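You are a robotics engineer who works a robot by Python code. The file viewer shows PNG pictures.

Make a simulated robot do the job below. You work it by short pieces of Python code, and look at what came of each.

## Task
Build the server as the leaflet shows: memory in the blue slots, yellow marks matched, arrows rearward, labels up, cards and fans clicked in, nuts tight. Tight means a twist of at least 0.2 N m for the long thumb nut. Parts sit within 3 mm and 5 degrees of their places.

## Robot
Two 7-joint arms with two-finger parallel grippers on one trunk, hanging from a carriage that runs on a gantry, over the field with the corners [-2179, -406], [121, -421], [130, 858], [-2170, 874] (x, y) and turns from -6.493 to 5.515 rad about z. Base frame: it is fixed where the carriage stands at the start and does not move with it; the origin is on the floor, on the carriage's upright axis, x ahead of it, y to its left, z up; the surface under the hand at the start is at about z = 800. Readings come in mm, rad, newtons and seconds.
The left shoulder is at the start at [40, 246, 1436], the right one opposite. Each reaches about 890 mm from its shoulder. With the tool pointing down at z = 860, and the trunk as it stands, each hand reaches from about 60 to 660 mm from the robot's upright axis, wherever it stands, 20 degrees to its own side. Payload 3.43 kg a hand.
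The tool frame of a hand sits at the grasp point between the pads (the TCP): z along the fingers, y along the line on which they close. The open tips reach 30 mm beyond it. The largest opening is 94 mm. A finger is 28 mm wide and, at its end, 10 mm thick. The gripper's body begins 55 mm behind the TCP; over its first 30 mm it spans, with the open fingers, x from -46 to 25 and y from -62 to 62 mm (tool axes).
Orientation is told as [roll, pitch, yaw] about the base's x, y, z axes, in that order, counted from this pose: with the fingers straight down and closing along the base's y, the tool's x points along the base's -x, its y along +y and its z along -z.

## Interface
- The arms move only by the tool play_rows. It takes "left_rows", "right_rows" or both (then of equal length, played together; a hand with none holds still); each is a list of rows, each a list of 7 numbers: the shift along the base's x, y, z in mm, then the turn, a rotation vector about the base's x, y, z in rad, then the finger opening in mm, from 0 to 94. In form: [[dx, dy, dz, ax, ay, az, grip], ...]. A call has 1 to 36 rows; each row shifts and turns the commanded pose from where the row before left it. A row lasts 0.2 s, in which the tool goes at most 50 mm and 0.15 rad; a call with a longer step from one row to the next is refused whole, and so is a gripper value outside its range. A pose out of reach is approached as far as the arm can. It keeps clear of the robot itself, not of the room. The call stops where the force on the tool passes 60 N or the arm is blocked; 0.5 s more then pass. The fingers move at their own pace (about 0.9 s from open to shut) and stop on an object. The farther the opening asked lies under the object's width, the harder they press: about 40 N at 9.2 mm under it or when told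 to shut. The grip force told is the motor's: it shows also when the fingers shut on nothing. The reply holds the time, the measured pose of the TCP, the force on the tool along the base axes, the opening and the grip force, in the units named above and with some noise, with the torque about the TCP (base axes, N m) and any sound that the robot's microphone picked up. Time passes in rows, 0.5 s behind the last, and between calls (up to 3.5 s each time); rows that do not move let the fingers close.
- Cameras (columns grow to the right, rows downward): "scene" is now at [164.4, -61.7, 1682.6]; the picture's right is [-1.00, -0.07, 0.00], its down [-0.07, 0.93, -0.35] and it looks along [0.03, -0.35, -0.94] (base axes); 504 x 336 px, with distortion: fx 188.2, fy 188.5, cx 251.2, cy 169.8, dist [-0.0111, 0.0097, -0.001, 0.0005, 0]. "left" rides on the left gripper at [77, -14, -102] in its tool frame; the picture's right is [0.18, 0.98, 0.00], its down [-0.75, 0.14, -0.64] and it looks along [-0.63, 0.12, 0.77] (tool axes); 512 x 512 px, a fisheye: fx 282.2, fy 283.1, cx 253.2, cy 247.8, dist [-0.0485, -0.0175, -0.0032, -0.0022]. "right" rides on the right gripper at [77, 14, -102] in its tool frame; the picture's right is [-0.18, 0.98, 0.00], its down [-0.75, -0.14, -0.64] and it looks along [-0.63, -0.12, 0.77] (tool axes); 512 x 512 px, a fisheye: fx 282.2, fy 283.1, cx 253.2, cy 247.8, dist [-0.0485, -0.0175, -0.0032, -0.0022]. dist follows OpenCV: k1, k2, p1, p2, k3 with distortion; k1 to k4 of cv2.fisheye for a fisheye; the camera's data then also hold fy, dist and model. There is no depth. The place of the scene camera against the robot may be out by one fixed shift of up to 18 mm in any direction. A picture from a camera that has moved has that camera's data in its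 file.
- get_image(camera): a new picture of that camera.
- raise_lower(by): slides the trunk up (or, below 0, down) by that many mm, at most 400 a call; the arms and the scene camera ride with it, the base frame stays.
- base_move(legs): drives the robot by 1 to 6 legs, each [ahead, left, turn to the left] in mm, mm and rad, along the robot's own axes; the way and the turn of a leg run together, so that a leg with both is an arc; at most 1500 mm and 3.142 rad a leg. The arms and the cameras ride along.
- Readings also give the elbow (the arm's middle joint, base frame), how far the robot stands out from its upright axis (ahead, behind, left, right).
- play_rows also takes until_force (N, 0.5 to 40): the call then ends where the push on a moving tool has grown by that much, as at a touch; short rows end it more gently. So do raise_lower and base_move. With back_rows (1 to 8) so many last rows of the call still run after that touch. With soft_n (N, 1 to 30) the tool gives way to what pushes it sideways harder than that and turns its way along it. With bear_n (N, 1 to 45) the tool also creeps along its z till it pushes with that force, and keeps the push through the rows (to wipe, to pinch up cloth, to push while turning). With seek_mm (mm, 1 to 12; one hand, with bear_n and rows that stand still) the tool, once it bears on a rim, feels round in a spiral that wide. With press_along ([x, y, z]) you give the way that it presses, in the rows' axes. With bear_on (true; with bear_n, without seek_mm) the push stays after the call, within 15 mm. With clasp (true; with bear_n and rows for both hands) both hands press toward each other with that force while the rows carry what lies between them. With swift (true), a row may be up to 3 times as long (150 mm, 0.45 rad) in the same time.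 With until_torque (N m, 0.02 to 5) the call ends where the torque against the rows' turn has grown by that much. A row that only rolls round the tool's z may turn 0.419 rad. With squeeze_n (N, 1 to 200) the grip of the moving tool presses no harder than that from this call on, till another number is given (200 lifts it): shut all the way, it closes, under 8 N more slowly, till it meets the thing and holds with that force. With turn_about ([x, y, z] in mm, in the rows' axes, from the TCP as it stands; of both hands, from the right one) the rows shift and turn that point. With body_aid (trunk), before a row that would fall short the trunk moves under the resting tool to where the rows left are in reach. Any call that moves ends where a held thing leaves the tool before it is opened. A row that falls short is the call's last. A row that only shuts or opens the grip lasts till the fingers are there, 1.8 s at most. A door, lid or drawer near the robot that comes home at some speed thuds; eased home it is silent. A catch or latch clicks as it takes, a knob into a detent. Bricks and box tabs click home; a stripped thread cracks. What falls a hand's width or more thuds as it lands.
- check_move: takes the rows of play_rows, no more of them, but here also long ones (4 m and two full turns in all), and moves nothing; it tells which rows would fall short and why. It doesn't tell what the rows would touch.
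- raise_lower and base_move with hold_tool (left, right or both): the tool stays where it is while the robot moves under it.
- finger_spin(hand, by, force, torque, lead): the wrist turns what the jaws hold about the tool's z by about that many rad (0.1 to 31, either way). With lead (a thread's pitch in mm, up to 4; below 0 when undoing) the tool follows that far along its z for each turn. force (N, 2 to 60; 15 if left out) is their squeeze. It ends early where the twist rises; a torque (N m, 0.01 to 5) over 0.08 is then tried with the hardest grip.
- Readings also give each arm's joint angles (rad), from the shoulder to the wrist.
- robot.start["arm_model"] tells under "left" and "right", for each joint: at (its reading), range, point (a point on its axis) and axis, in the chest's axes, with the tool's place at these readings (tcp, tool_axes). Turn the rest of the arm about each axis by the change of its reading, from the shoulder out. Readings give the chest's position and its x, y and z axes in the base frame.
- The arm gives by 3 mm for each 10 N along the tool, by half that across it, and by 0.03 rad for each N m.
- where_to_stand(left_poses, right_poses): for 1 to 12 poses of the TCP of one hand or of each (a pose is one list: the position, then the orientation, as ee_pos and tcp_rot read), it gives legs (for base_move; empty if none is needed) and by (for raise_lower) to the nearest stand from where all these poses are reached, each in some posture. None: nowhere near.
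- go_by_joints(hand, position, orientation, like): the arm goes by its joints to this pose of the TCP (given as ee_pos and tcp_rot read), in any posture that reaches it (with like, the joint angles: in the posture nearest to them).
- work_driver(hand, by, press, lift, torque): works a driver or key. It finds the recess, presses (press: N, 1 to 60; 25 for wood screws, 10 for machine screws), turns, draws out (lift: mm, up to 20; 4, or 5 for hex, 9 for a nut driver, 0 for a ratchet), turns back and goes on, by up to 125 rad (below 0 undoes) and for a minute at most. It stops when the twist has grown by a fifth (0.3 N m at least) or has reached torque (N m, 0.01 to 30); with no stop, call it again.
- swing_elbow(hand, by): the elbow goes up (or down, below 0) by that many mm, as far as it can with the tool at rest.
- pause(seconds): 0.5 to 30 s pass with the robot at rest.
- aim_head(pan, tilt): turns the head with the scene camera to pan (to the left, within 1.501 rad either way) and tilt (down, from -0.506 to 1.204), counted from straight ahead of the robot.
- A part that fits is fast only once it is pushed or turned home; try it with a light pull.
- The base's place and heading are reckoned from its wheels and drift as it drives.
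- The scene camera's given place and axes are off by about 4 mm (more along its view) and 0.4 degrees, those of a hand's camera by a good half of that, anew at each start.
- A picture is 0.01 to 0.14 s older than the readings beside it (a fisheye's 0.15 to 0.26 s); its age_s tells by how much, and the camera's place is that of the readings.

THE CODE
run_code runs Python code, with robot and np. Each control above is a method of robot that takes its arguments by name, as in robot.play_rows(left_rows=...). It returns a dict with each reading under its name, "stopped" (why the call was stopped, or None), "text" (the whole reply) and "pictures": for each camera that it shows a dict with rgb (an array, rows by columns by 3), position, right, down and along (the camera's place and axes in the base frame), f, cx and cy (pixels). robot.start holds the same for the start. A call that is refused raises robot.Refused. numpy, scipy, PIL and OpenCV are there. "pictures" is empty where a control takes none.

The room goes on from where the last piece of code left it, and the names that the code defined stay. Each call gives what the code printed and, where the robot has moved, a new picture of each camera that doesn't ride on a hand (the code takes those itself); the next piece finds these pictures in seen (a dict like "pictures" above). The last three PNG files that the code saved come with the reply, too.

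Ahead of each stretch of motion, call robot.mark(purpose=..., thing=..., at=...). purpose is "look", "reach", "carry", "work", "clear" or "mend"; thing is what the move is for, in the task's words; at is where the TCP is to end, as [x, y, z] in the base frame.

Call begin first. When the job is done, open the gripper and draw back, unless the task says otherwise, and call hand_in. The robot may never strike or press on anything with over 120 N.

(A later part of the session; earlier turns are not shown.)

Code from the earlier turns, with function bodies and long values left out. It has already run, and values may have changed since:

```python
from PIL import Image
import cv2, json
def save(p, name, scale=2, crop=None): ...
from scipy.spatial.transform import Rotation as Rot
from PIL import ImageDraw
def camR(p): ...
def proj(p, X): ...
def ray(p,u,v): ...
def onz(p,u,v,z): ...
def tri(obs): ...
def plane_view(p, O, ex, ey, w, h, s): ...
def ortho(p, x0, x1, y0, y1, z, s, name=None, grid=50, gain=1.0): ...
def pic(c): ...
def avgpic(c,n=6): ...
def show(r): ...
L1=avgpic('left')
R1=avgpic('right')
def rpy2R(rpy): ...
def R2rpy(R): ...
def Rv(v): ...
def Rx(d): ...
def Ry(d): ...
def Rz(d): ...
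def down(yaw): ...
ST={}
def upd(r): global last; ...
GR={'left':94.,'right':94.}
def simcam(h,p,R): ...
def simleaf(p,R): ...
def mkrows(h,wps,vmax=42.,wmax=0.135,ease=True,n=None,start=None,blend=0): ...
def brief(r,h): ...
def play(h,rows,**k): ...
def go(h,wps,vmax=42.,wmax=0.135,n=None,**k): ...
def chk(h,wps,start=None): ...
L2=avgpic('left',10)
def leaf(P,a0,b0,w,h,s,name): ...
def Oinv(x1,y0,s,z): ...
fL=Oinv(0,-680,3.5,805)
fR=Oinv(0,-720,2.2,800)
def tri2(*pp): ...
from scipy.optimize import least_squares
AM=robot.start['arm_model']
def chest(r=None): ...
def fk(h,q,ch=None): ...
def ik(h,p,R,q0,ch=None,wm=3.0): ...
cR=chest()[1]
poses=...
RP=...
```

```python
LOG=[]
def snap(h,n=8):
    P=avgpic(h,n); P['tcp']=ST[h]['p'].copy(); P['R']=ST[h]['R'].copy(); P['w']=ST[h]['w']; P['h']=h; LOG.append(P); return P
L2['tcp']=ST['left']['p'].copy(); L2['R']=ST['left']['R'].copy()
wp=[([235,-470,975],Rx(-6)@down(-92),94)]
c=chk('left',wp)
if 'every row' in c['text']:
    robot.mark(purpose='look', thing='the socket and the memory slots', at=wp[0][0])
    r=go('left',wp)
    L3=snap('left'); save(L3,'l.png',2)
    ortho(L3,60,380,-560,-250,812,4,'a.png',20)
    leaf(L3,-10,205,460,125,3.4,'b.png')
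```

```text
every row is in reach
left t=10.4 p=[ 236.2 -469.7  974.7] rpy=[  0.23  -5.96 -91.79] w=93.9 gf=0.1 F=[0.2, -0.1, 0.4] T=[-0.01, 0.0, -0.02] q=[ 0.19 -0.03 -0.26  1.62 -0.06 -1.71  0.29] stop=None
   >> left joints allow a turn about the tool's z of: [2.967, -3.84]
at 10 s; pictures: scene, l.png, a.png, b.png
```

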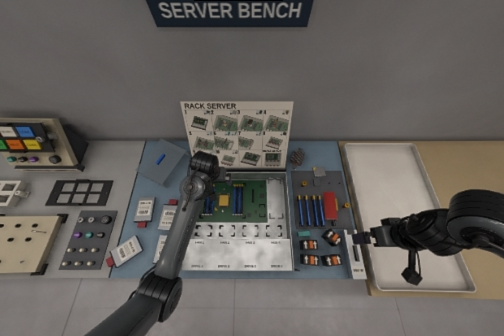

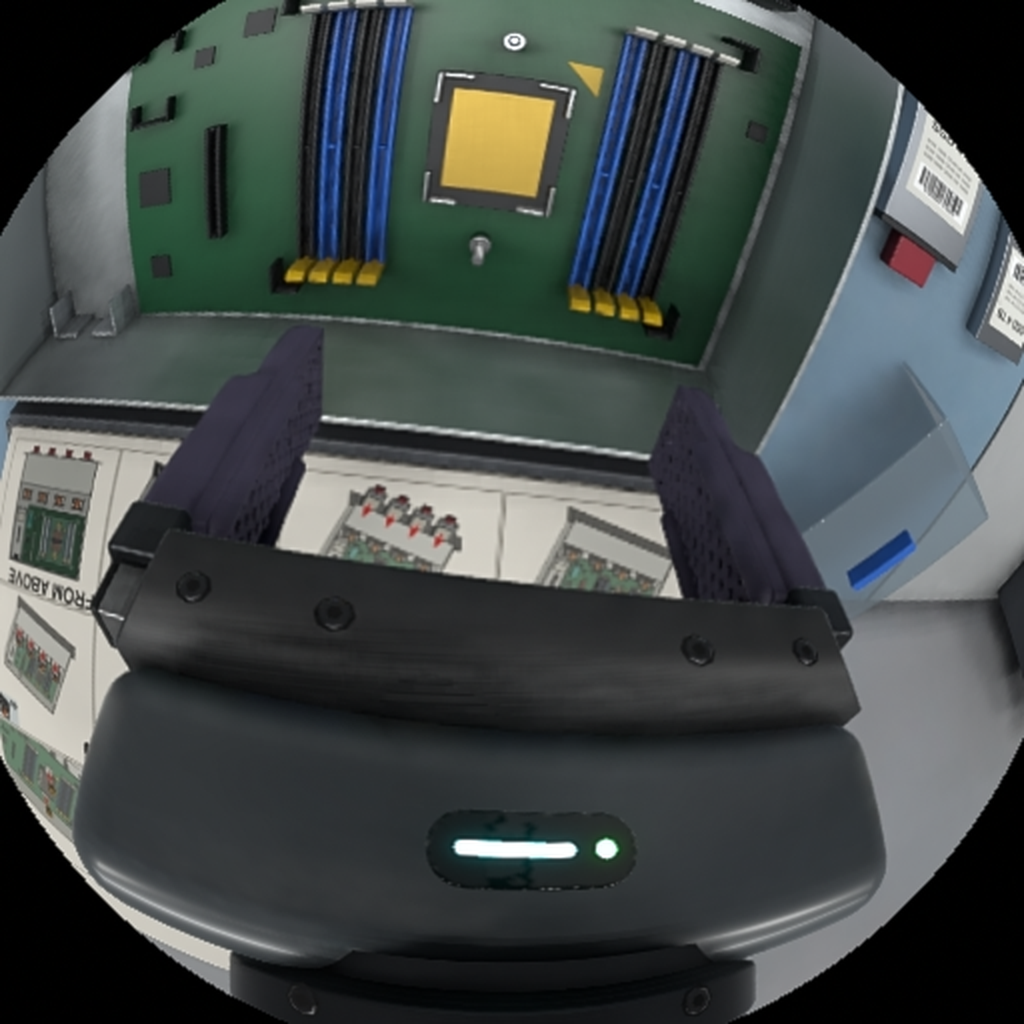

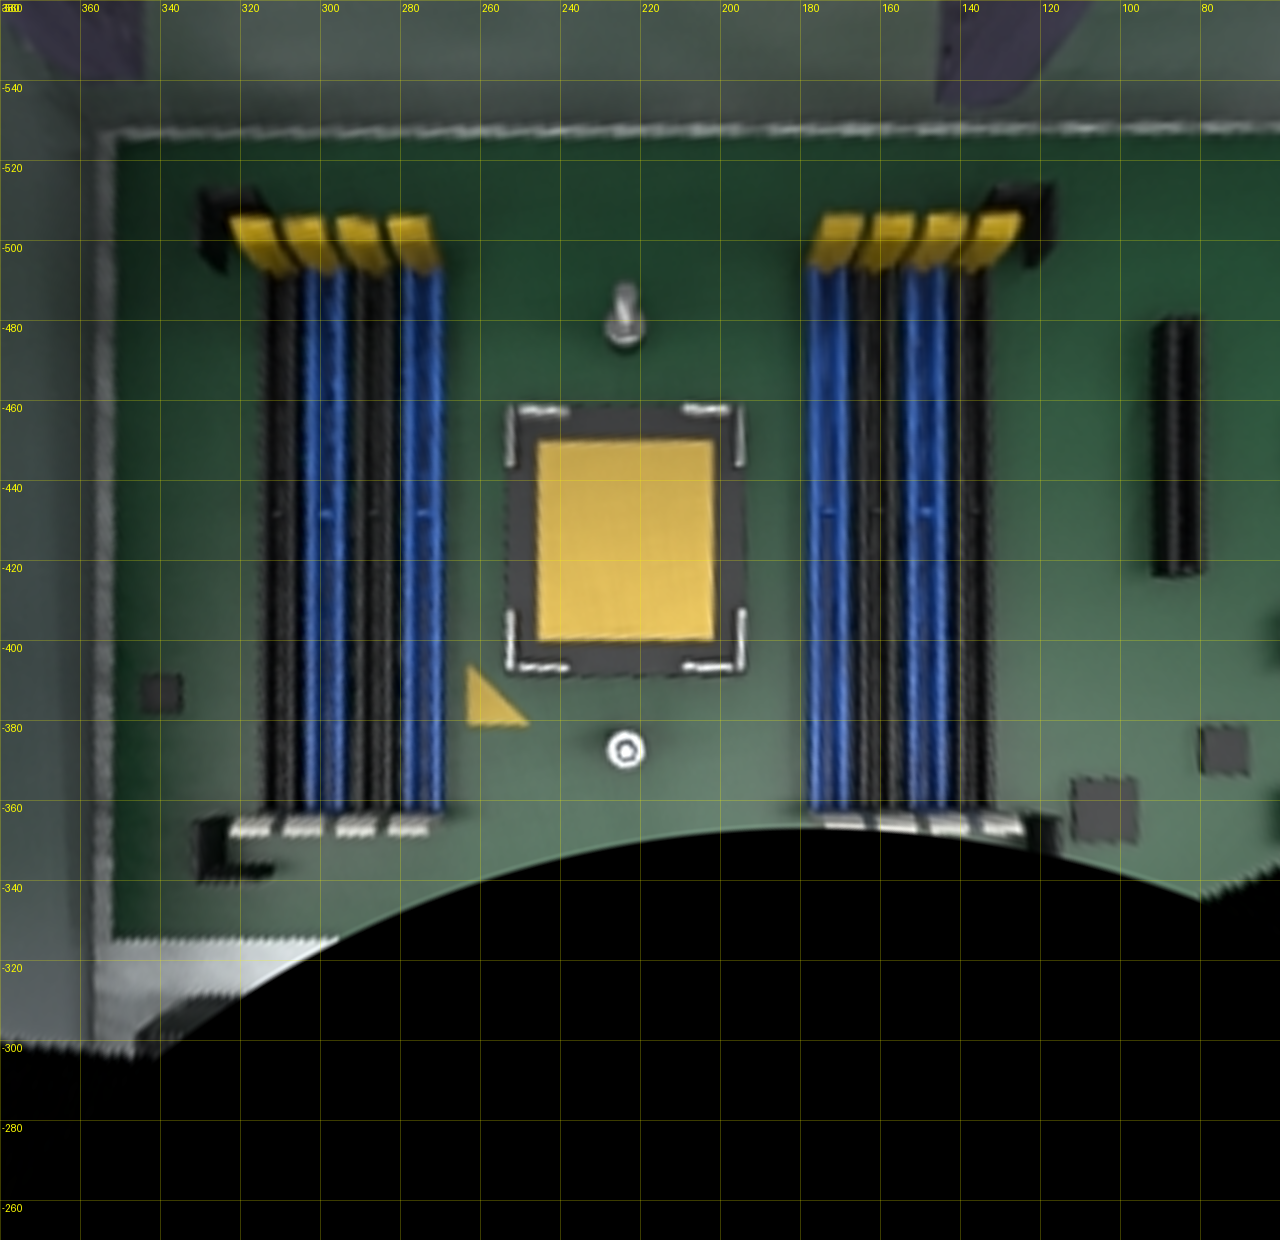

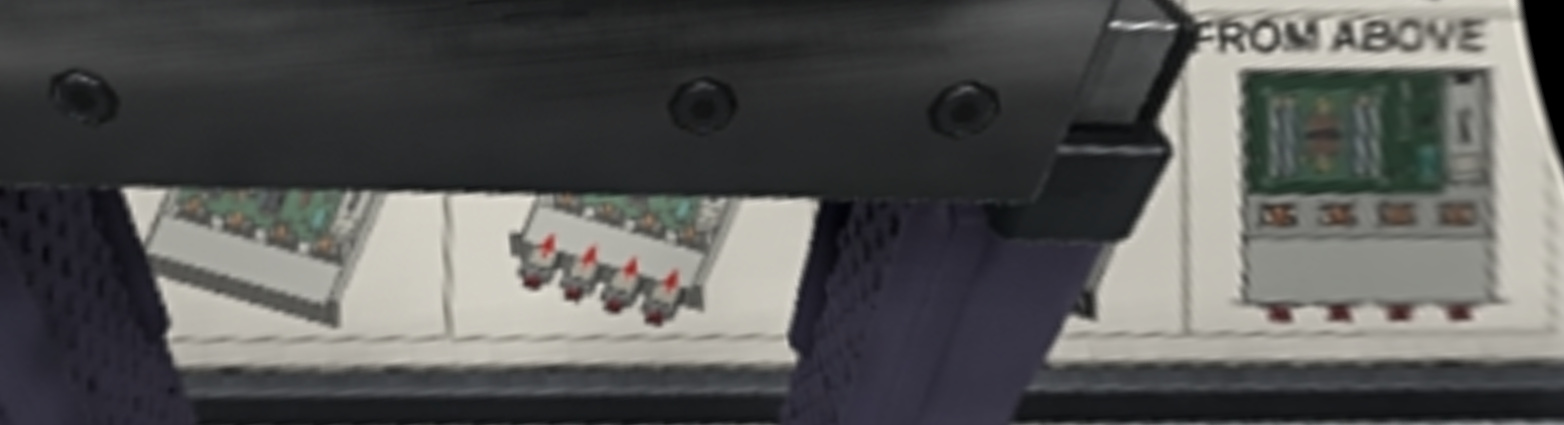

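```python
def multi(Ps,x0,x1,y0,y1,z,s,name,grid=10,cols=None,gain=1.0):
    ims=[ortho(P,x0,x1,y0,y1,z,s,None,grid,gain) for P in Ps]
    cols=cols or len(ims); rws=-(-len(ims)//cols); w,h=ims[0].size
    C=Image.new('RGB',(w*cols+4*(cols-1),h*rws+4*(rws-1)))
    for i,I in enumerate(ims): C.paste(I,((w+4)*(i%cols),(h+4)*(i//cols)))
    C.save(name)
def sweep(Pa,Pb,x,y,zs,half=12,s=3,mx=3,zr=None):
    # patch fixed in view a (seen at x,y on plane zr); finds z and the left-over shift
    zr=zs[len(zs)//2] if zr is None else zr
    u,v=proj(Pa,[x,y,zr])[0]; best=[]
    for z in zs:
        c=onz(Pa,u,v,z)
        A=plane_view(Pa,[c[0]+half,c[1]-half,z],[-1,0,0],[0,1,0],2*half,2*half,s).astype(np.float32)
        B=plane_view(Pb,[c[0]+half+mx,c[1]-half-mx,z],[-1,0,0],[0,1,0],2*half+2*mx,2*half+2*mx,s).astype(np.float32)
        M=cv2.matchTemplate(B,A,cv2.TM_CCOEFF_NORMED); _,m,_,l=cv2.minMaxLoc(M)
        d=np.array([-(l[0]/s-mx),l[1]/s-mx]); best.append((np.linalg.norm(d)-m*3,z,m,d,c))
    b=min(best,key=lambda t:t[0]); return b[4],round(b[2],3),b[3]
for n,x,y,hf in [('gold',224,-425,28),('tri',258,-385,10),('chip',104,-358,12),('chip2',74,-372,10)]:
    print(n,sweep(L3,L1,x,y,np.arange(795,825,.5),hf,zr=812))
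multi([L3,L1],170,290,-510,-350,808,6,'a.png')
multi([L3,L1],260,350,-525,-335,815,6,'b.png',gain=1.4)
```

```text
gold (array([ 224.009, -424.93 ,  812.5  ]), 0.969, array([-0.   , -1.333]))
tri (array([ 258.393, -385.032,  809.   ]), 0.916, array([-0.   , -1.333]))
chip (array([ 103.497, -357.907,  811.   ]), 0.862, array([-0.   , -0.333]))
chip2 (array([  72.778, -371.925,  810.   ]), 0.883, array([-0.,  0.]))
at 10 s; pictures: a.png, b.png
```

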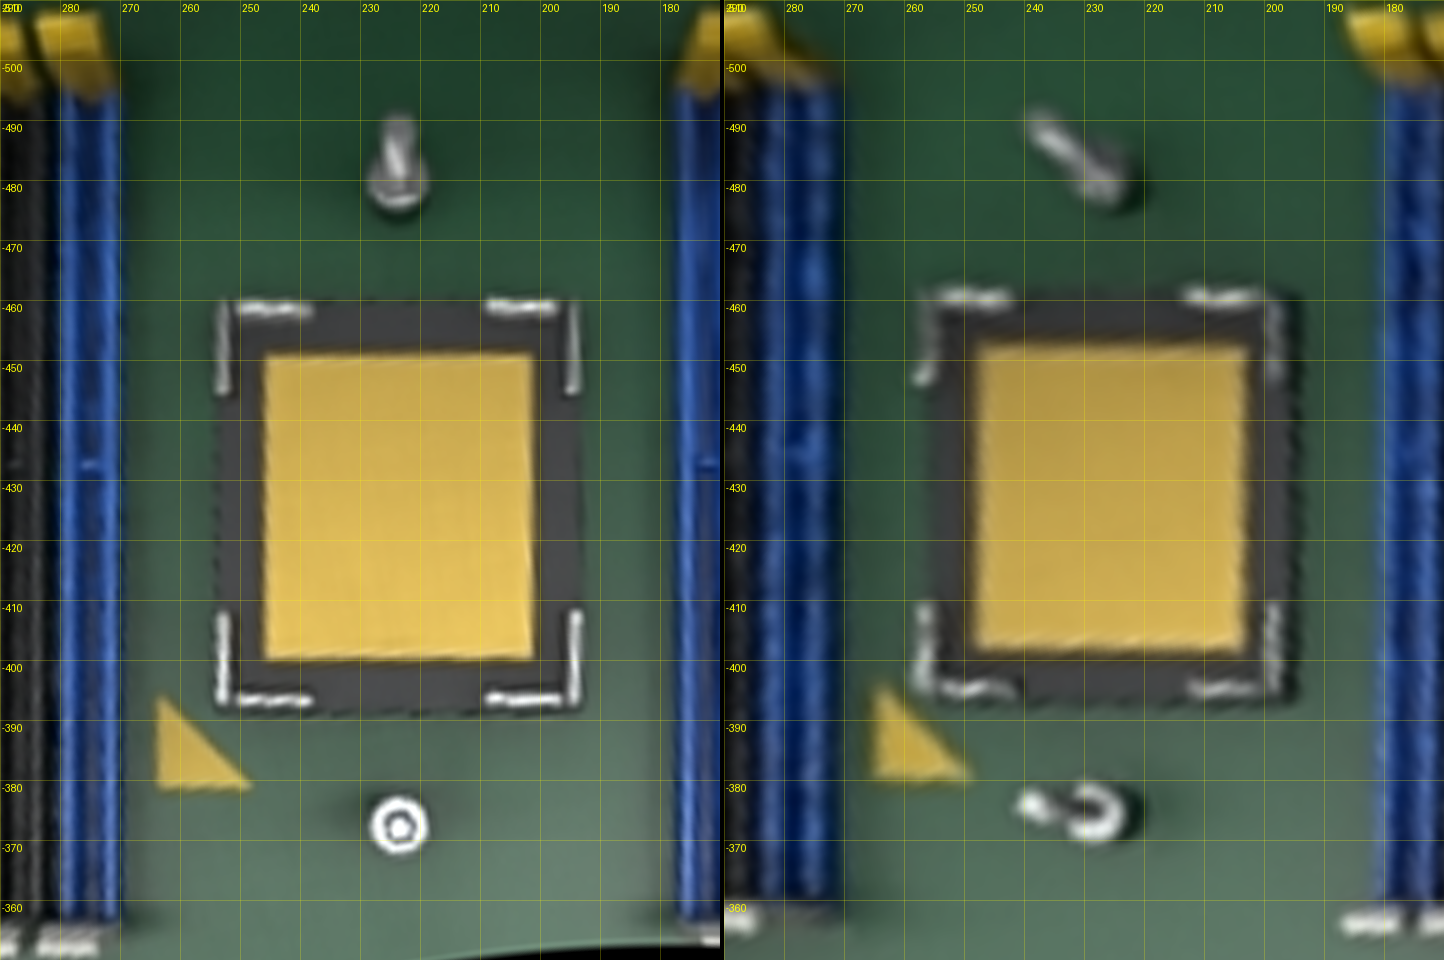

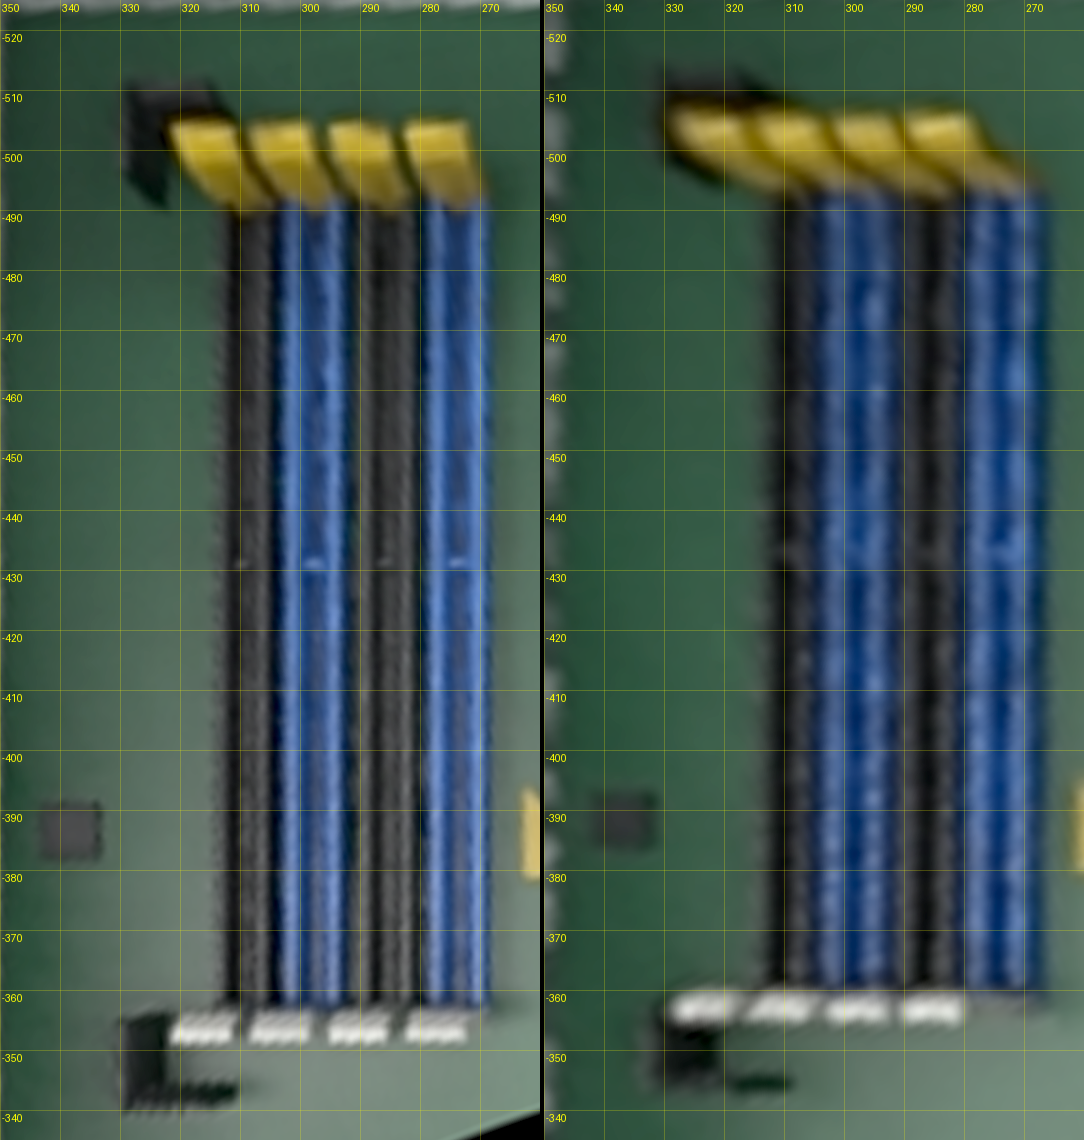

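```python
for P in (L2,L3): print(P['R'].T@(P['position']-P['tcp']))
robot.mark(purpose='reach', thing='the processor', at=[-162,-421,1092])
r=upd(robot.base_move(legs=[[80,-4,np.radians(18)]])); print(r['text'])
R2=snap('right'); L4=snap('left'); S3=avgpic('scene')
for P in (R2,L4): print(P['R'].T@(P['position']-P['tcp']))
save(R2,'r.png',2); save(L4,'l.png',2)
print(sweep(L3,L4,224,-425,np.arange(795,825,.5),28,zr=812,mx=8))
```

```text
[  76.436  -13.114 -102.148]
[  76.616  -12.706 -102.459]
clock: 11.9
left_ee_pos: [393.9, -483.2, 974.0]
left_tcp_rot: [0.004, -0.104, -1.288]
left_wrist_force: [0.0, 0.8, -0.4]
left_wrist_torque: [-0.03, 0.01, -0.05]
left_grip_width: 93.9
left_gripper_force: 0.1
left_joint angles: [0.19, -0.03, -0.257, 1.616, -0.063, -1.705, 0.291]
left_elbow: [373.3, -108.1, 1109.1]
right_ee_pos: [-162.6, -420.8, 1091.7]
right_tcp_rot: [-0.001, 0.002, -1.26]
right_wrist_force: [-0.9, 0.3, 0.0]
right_wrist_torque: [-0.03, -0.03, -0.01]
right_grip_width: 93.9
right_gripper_force: 0.1
right_joint angles: [0.22, 1.475, -0.48, 2.381, -1.461, -0.253, 2.4]
right_elbow: [-416.2, -301.6, 1395.4]
trunk travel left (down, up): [-589.0, 192.0]
robot x, y, heading: [113.6, -49.5, -1.258]
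stands out: [538.0, 94.0, 305.0, 656.0]
chest position: [113.6, -49.8, 1435.1]
chest axes: [[0.3066, -0.9518, -0.0005], [0.9518, 0.3066, -0.0002], [0.0003, -0.0004, 1.0]]
head pan, tilt: [0.0, 1.15]
[  78.161   14.54  -101.658]
[  76.294  -14.83  -103.238]
(array([ 224.054, -423.854,  819.   ]), 0.867, array([-1., -4.]))
at 12 s; pictures: scene, r.png, l.png
```

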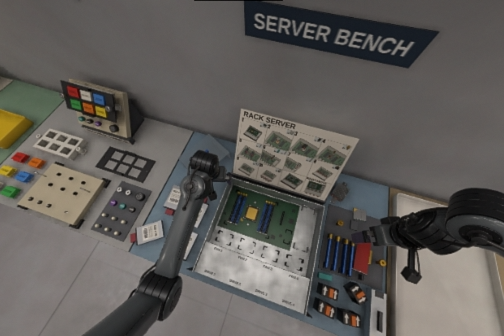

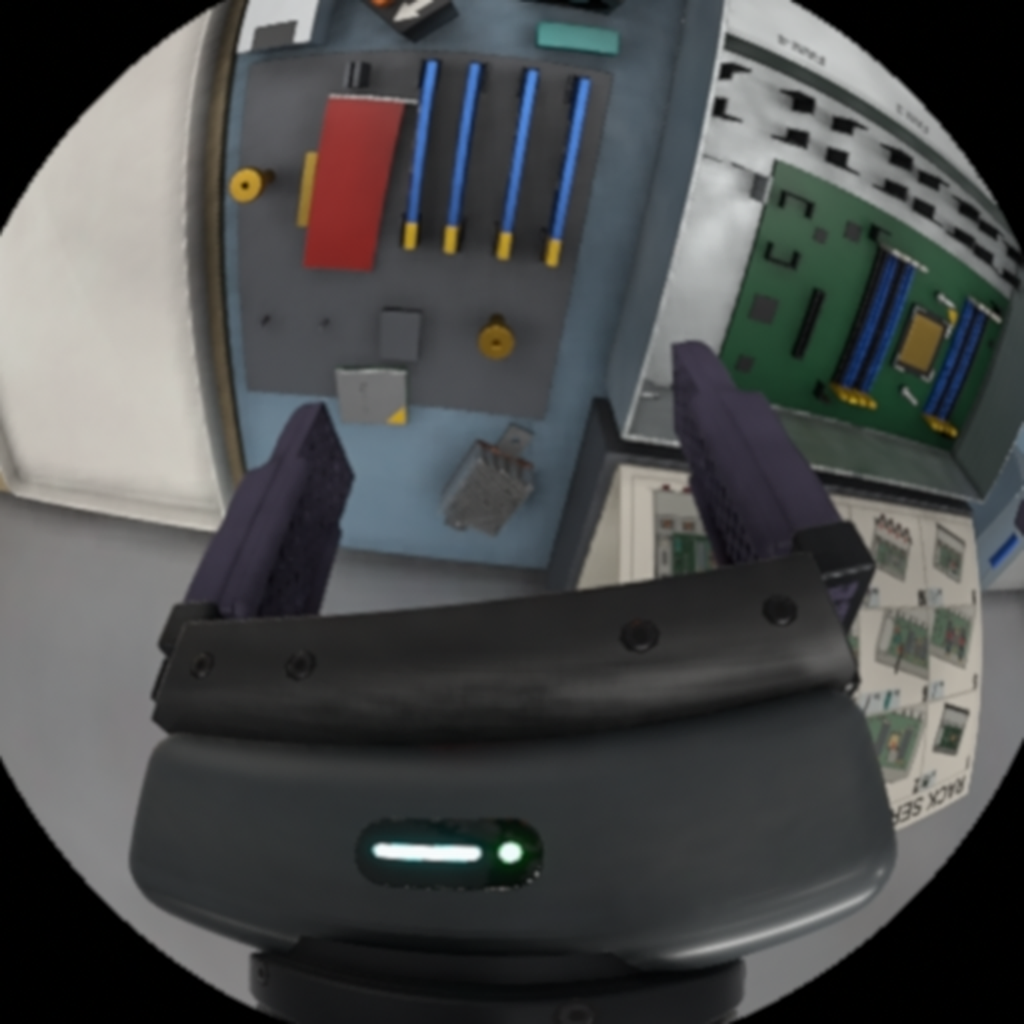

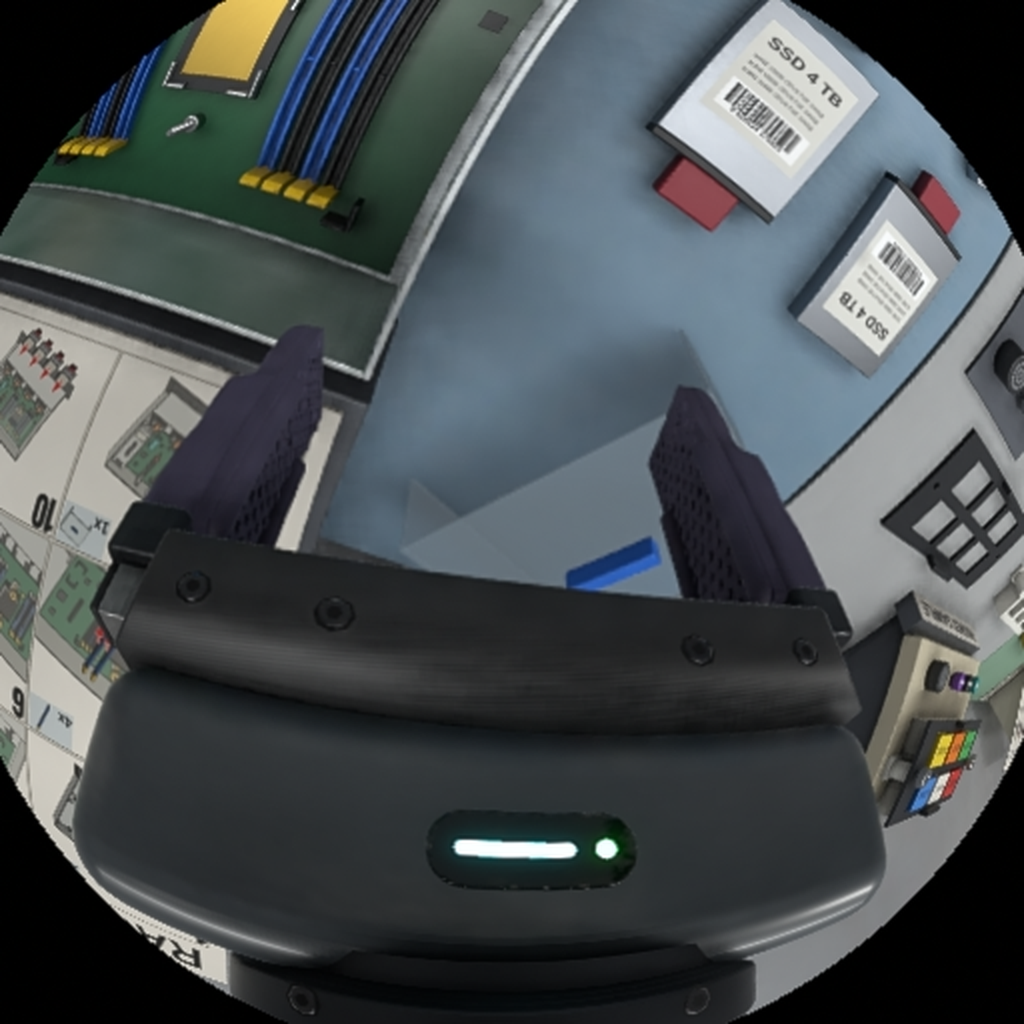

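```python
for i in range(3):
    r=upd(robot.pause(seconds=0.5))
    for h in ('left','right'):
        P=pic(h); print(h,ST[h]['p'],r[h+'_tcp_rot'],P['position'],P['along'],P['right'], fk(h,ST[h]['q'])[0])
multi([R2,R1],-360,-80,-720,-470,808,3,'a.png',20)
multi([R2,R1,L1],-320,-200,-480,-300,815,4.3,'b.png',10,gain=1.5)
```

```text
left [ 394.4 -483.9  975.2] [0.004, -0.106, -1.286] [ 357.  -405.4 1068.8] [ 0.316 -0.645 -0.696] [ 0.892  0.452 -0.014] [ 392.891 -485.354  974.502]
right [-159.8 -422.3 1092.6] [-0.001, 0.0, -1.26] [-171.6 -343.7 1193.1] [ 0.079 -0.637 -0.767] [ 0.992  0.126 -0.003] [-161.947 -422.462 1091.516]
left [ 394.5 -483.9  975.2] [0.004, -0.106, -1.286] [ 357.1 -405.4 1068.8] [ 0.316 -0.645 -0.696] [ 0.892  0.452 -0.014] [ 394.858 -483.863  973.883]
right [-159.8 -422.4 1092.6] [-0.001, 0.0, -1.26] [-171.6 -343.8 1193.1] [ 0.079 -0.637 -0.767] [ 0.992  0.126 -0.003] [-159.72  -421.9   1091.816]
left [ 394.5 -483.9  975.2] [0.004, -0.106, -1.286] [ 357.  -405.3 1068.8] [ 0.316 -0.645 -0.696] [ 0.892  0.452 -0.014] [ 394.858 -483.863  973.883]
right [-159.8 -422.4 1092.6] [-0.001, 0.0, -1.26] [-171.6 -343.8 1193.1] [ 0.079 -0.637 -0.767] [ 0.992  0.126 -0.003] [-159.72  -421.9   1091.816]
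at 13 s; pictures: scene, a.png, b.png
```

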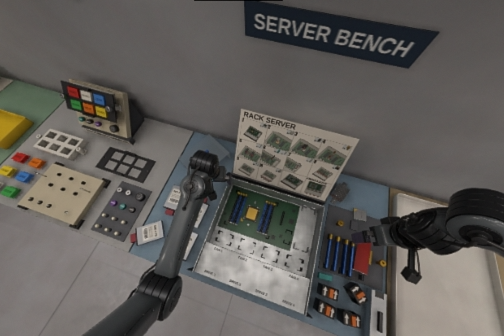

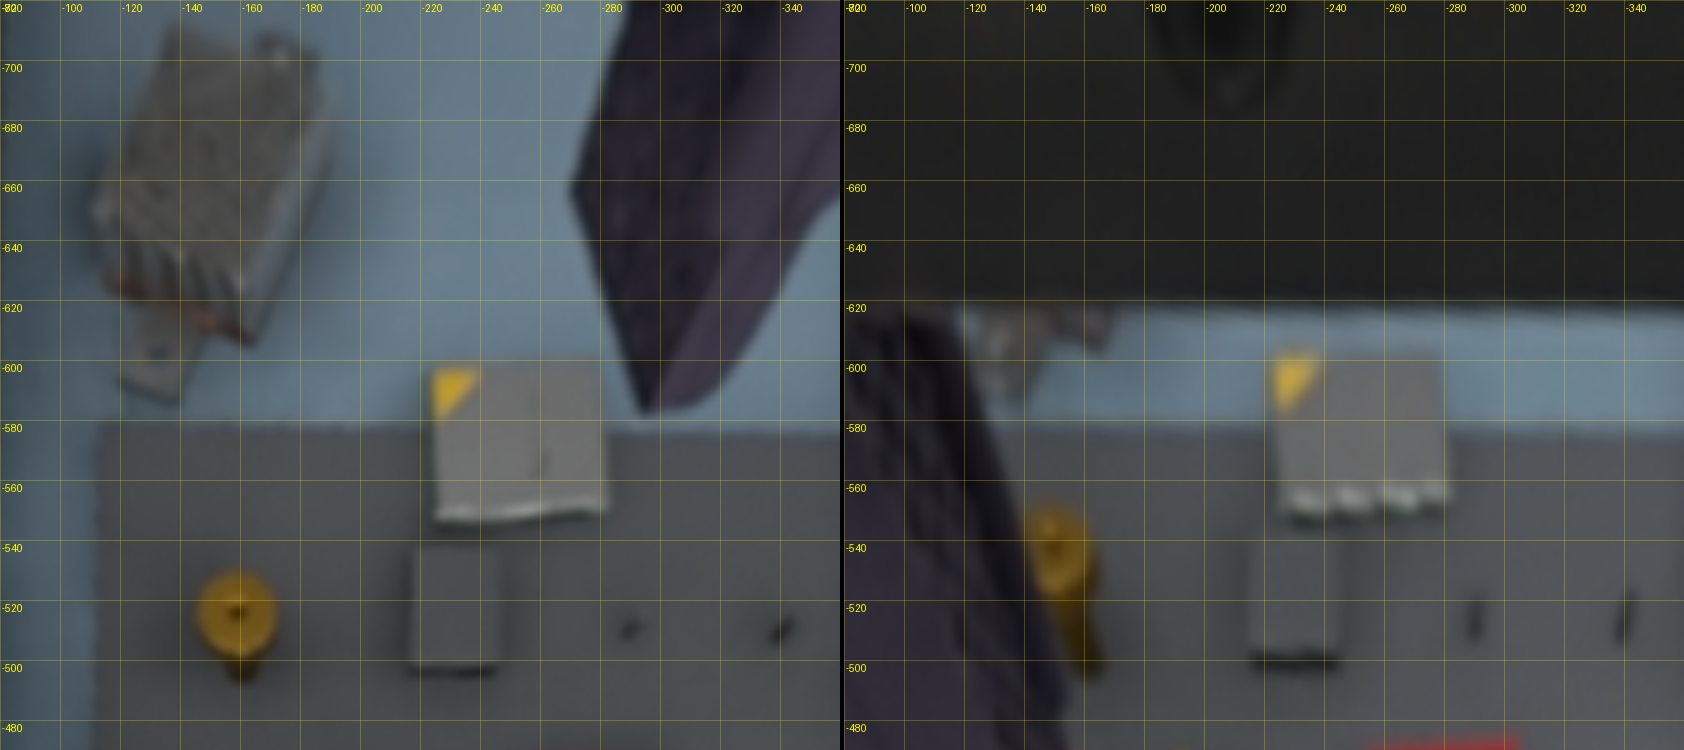

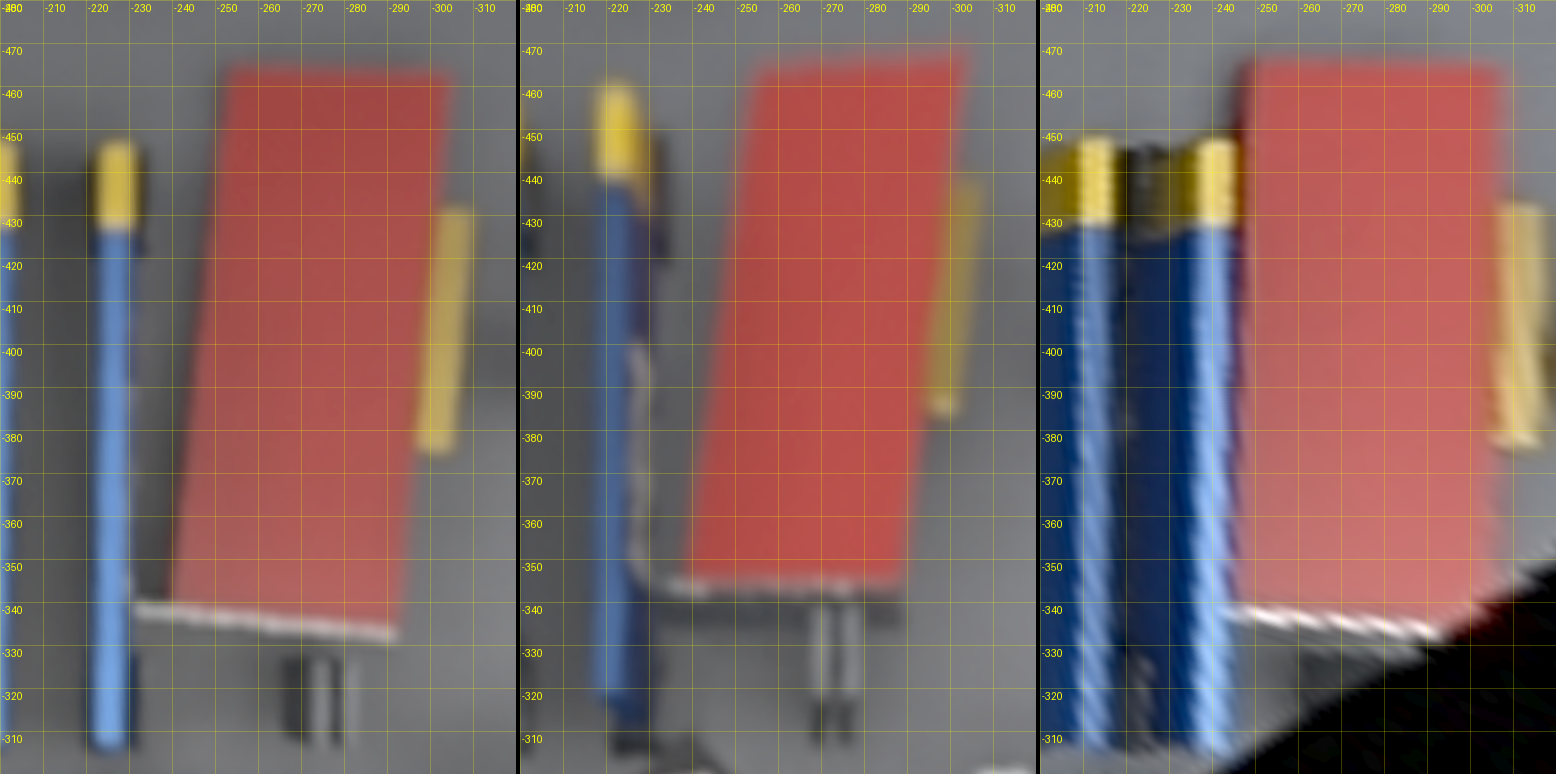

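```python
CM={'left':np.array([76.3,-13.1,-102.7]),'right':np.array([78.5,13.8,-101.4])}
def orth(M):
    U,_,V=np.linalg.svd(M); return U@V
CR={'left':orth(np.mean([P['R'].T@camR(P) for P in (L2,L3,L4)],0)),'right':orth(np.array([[-0.184,0.983,0.],[-0.7545,-0.1415,-0.6405],[-0.6295,-0.1175,0.768]]).T)}
print(CR['left'].T, (R2['R'].T@camR(R2)).T)
def toolcam(P,h):
    Q=dict(P); Q['position']=CM[h].copy(); Q['right'],Q['down'],Q['along']=CR[h][:,0],CR[h][:,1],CR[h][:,2]; return Q
def gview(P,O,ex,ey,a0,a1,b0,b1,s,grid=10,gain=1.0):
    # view of the plane O + a*ex + b*ey, a to the right, b downward
    O=np.asarray(O,float); ex=np.asarray(ex,float); ey=np.asarray(ey,float)
    im=plane_view(P,O+a0*ex+b0*ey,ex,ey,a1-a0,b1-b0,s)
    if gain!=1: im=np.clip(255*(im/255.)**(1/gain),0,255).astype(np.uint8)
    I=Image.fromarray(im); D=ImageDraw.Draw(I,'RGBA')
    if grid:
        for a in np.arange(np.ceil(a0/grid)*grid,a1+.1,grid):
            D.line([(a-a0)*s,0,(a-a0)*s,I.height],fill=(255,255,0,70)); D.text(((a-a0)*s+2,2),str(int(a)),fill=(255,255,0,255))
        for b in np.arange(np.ceil(b0/grid)*grid,b1+.1,grid):
            D.line([0,(b-b0)*s,I.width,(b-b0)*s],fill=(255,255,0,70)); D.text((2,(b-b0)*s+2),str(int(b)),fill=(255,255,0,255))
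    return I
def cat(ims,name,cols=None):
    cols=cols or len(ims); rws=-(-len(ims)//cols); w=max(i.width for i in ims); h=max(i.height for i in ims)
    C=Image.new('RGB',(w*cols+4*(cols-1),h*rws+4*(rws-1)))
    for i,I in enumerate(ims): C.paste(I,((w+4)*(i%cols),(h+4)*(i//cols)))
    C.save(name)
QL=toolcam(L3,'left'); QR=toolcam(R1,'right')
cat([gview(Q,[0,y,0],[1,0,0],[0,0,1],-30,30,-45,45,6.5,10,2.2) for Q in (QL,QR) for y in (-47,47)],'a.png')
cat([gview(Q,[14,0,0],[0,1,0],[0,0,1],-80,80,-50,45,5,10,2.2) for Q in (QL,QR)],'b.png')
```

```text
[[ 0.184  0.983 -0.001]
 [-0.754  0.14  -0.642]
 [-0.631  0.119  0.767]] [[-0.182  0.983  0.   ]
 [-0.753 -0.14  -0.643]
 [-0.632 -0.117  0.766]]
at 13 s; pictures: a.png, b.png
```

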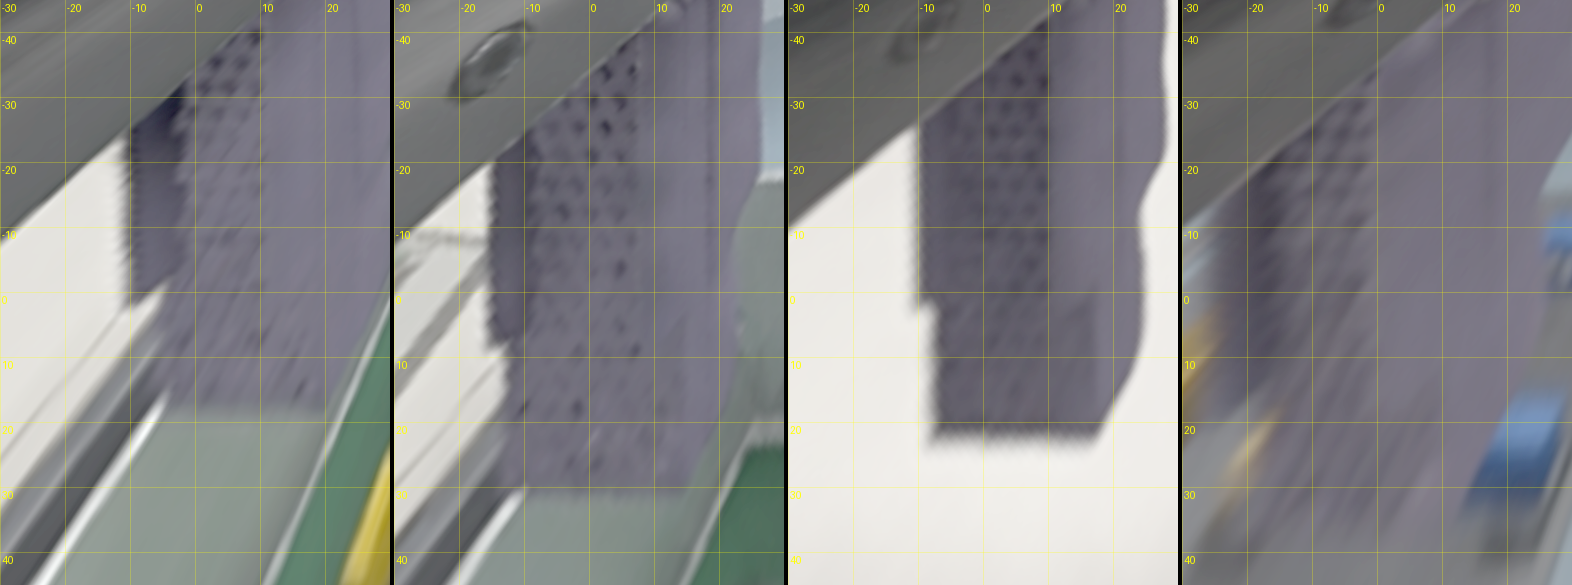

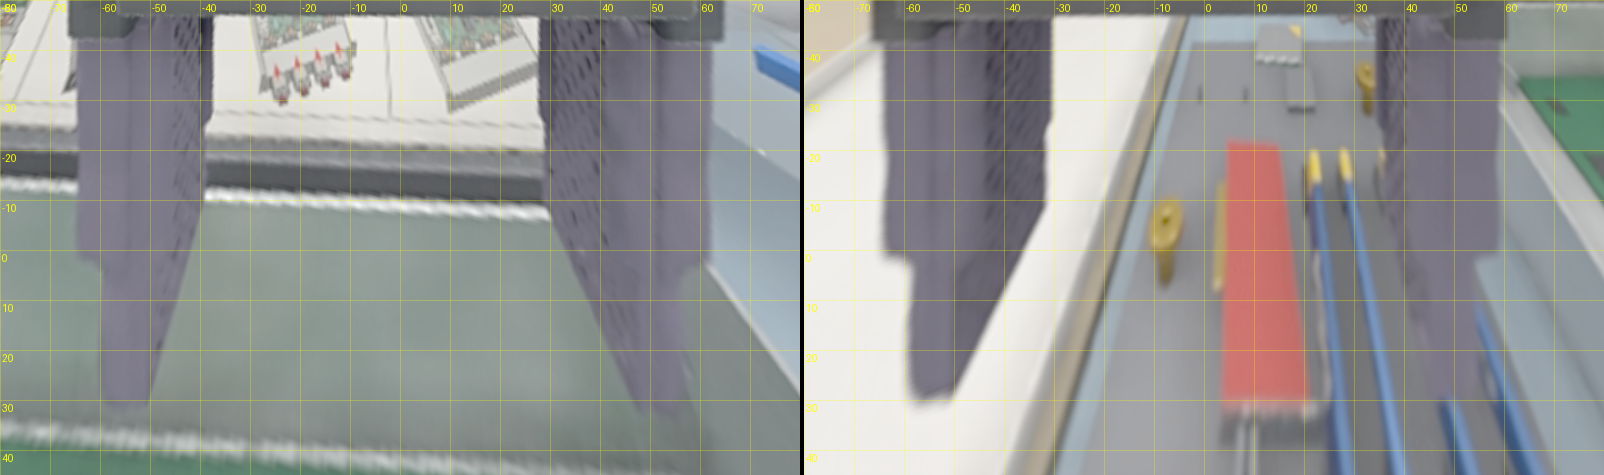

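```python
for yaw in (-177,3):
    print(yaw)
    chk('right',[([-253,-575,900],down(yaw),60),([-253,-575,834],None,60),([-253,-575,950],None,60),([224,-429,950],down(yaw+87),60),([224,-429,843],None,60)])
chk('left',[([500,-440,1000],Ry(15)@down(-90),94)])
```

```text
-177
right hand would fall short: row 13, 18, 19, 21, 24 (row 13: joint 5, 7 at its end (1 is at the shoulder); short by 7.0 mm and 0.07 rad; another posture of the arm reaches the last pose; with body_aid the robot looks for a place from which the rows are in reach)
3
every row is in reach
left hand would fall short: row 2, 3, 4, 5 (row 2: the arm would meet the robot's body; short by 7.0 mm and 0.017 rad; another posture of the arm reaches the last pose; with body_aid the robot looks for a place from which the rows are in reach)
at 13 s; pictures: scene
```

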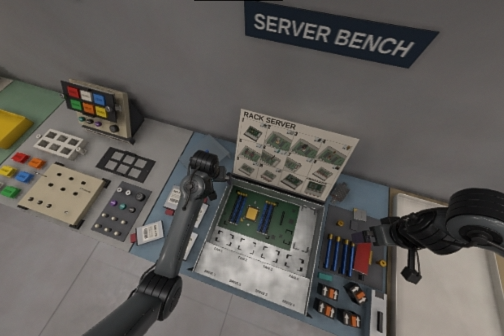

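```python
for p,R in [([520,-470,990],down(-90)),([520,-470,990],down(-75)),([520,-470,990],down(-105)),([500,-500,1000],Ry(10)@down(-100)),([500,-500,990],down(-110))]:
    chk('left',[(p,R,94)])
    print(np.round(proj(simcam('left',p,R),[[224,-429,812],[224,-376,830],[150,-360,820],[298,-500,830],[298,-360,830]])).tolist())
```

```text
left hand would fall short: row 4, 5 (row 4: the arm would meet the robot's body; short by 29.0 mm and 0.07 rad; another posture of the arm reaches the last pose; with body_aid the robot looks for a place from which the rows are in reach)
[[30.0, 97.0], [28.0, 66.0], [9.0, 71.0], [60.0, 147.0], [67.0, 39.0]]
every row is in reach
[[48.0, 45.0], [59.0, 15.0], [-10000.0, -10000.0], [59.0, 101.0], [103.0, -4.0]]
left hand would fall short: row 3, 4, 5, 6 (row 3: the arm would meet the robot's body; short by 4.0 mm and 0.017 rad; another posture of the arm reaches the last pose; with body_aid the robot looks for a place from which the rows are in reach)
[[31.0, 149.0], [17.0, 121.0], [-3.0, 128.0], [74.0, 189.0], [48.0, 88.0]]
left hand would fall short: row 3, 4, 5 (row 3: the arm would meet the robot's body; short by 22.0 mm and 0.105 rad; another posture of the arm reaches the last pose; with body_aid the robot looks for a place from which the rows are in reach)
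[[75.0, 90.0], [65.0, 61.0], [42.0, 67.0], [112.0, 134.0], [105.0, 33.0]]
every row is in reach
[[36.0, 142.0], [20.0, 115.0], [-1.0, 126.0], [83.0, 177.0], [52.0, 77.0]]
at 13 s; pictures: scene
```

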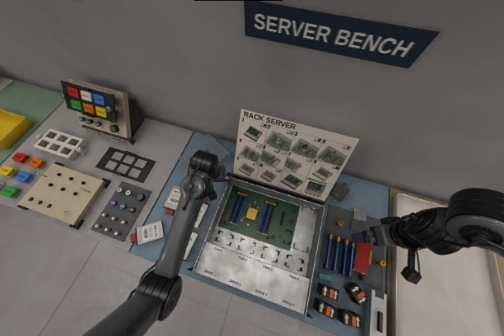

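```python
for p,R in [([490,-490,1000],Ry(15)@down(-125)),([490,-500,1000],Ry(15)@down(-115)),([480,-500,1010],Ry(20)@down(-135))]:
    chk('left',[(p,R,94)])
    P=simcam('left',p,R); print(P['position'],np.round(proj(P,[[224,-429,812],[224,-376,830],[150,-360,820],[298,-500,830],[298,-360,830],[87,-450,820]])).tolist())
```

```text
every row is in reach
[ 547.983 -418.895 1090.062] [[104.0, 149.0], [79.0, 127.0], [58.0, 138.0], [156.0, 177.0], [102.0, 92.0], [70.0, 190.0]]
every row is in reach
[ 535.576 -424.298 1093.386] [[96.0, 120.0], [76.0, 94.0], [54.0, 103.0], [143.0, 155.0], [107.0, 61.0], [55.0, 158.0]]
every row is in reach
[ 556.747 -435.653 1090.612] [[129.0, 146.0], [101.0, 128.0], [82.0, 142.0], [183.0, 166.0], [117.0, 91.0], [102.0, 191.0]]
at 13 s; pictures: scene
```

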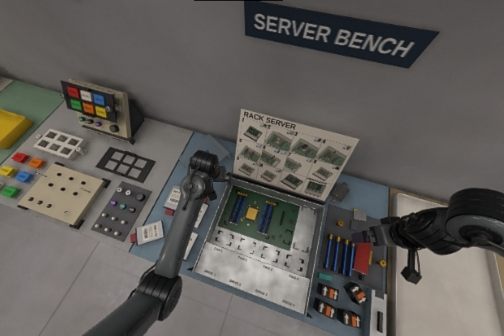

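```python
def fixpose(h):
    # TCP from the hand camera's place, which is less noisy than the TCP reading
    P=pic(h); R=orth(camR(P)@CR[h].T); p=P['position']-R@CM[h]
    ST[h]['p_read']=ST[h]['p'].copy(); ST[h]['R_read']=ST[h]['R'].copy(); ST[h]['p']=p; ST[h]['R']=R
    return p,R
def go2(wl,wr,vmax=42.,wmax=0.135,**k):
    n=max(len(mkrows('left',wl,vmax,wmax)),len(mkrows('right',wr,vmax,wmax)))
    a=mkrows('left',wl,vmax,wmax,n=n); b=mkrows('right',wr,vmax,wmax,n=n)
    r=upd(robot.play_rows(left_rows=a,right_rows=b,**k)); GR['left']=a[-1][6]; GR['right']=b[-1][6]
    brief(r,'left'); brief(r,'right'); return r
for h in ST: print(fixpose(h)[0],ST[h]['p_read'])
robot.mark(purpose='reach', thing='the processor', at=[-253,-575,885])
r=go2([([480,-500,1010],Ry(12)@down(-115),94)],[([-253,-575,885],down(3.5),62)])
R3=snap('right'); L5=snap('left')
for P in (R3,L5): print(P['R'].T@(P['position']-P['tcp']))
save(R3,'r.png',2); save(L5,'l.png',2)
multi([R3,R2],-300,-200,-620,-490,808,7,'a.png',10,gain=1.3)
```

```text
[ 394.29  -484.611  974.674] [ 394.5 -483.9  975.2]
[-160.922 -422.945 1091.825] [-159.8 -422.4 1092.6]
left t=17.1 p=[ 479.6 -501.3 1010.3] rpy=[ -10.89   -5.21 -114.82] w=93.9 gf=0.1 F=[-0.8, 0.4, 0.3] T=[0.0, 0.0, -0.01] q=[ 0.39 -0.08  0.02  1.44  0.35 -1.92 -1.08] stop=None
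   >> left joints allow a turn about the tool's z of: [2.793, -0.349] | right joints allow a turn about the tool's z of: [6.283, -3.316]
right t=17.1 p=[-254.6 -574.6  887.1] rpy=[0.06 0.06 3.55] w=62.0 gf=0.0 F=[-0.6, 0.8, 0.1] T=[0.01, 0.0, -0.01] q=[ 0.38  1.07 -0.76  1.29 -1.13 -0.36  0.17] stop=None
   >> left joints allow a turn about the tool's z of: [2.793, -0.349] | right joints allow a turn about the tool's z of: [6.283, -3.316]
[  76.546   14.666 -101.709]
[  79.184  -15.078 -103.544]
at 17 s; pictures: scene, r.png, l.png, a.png
```

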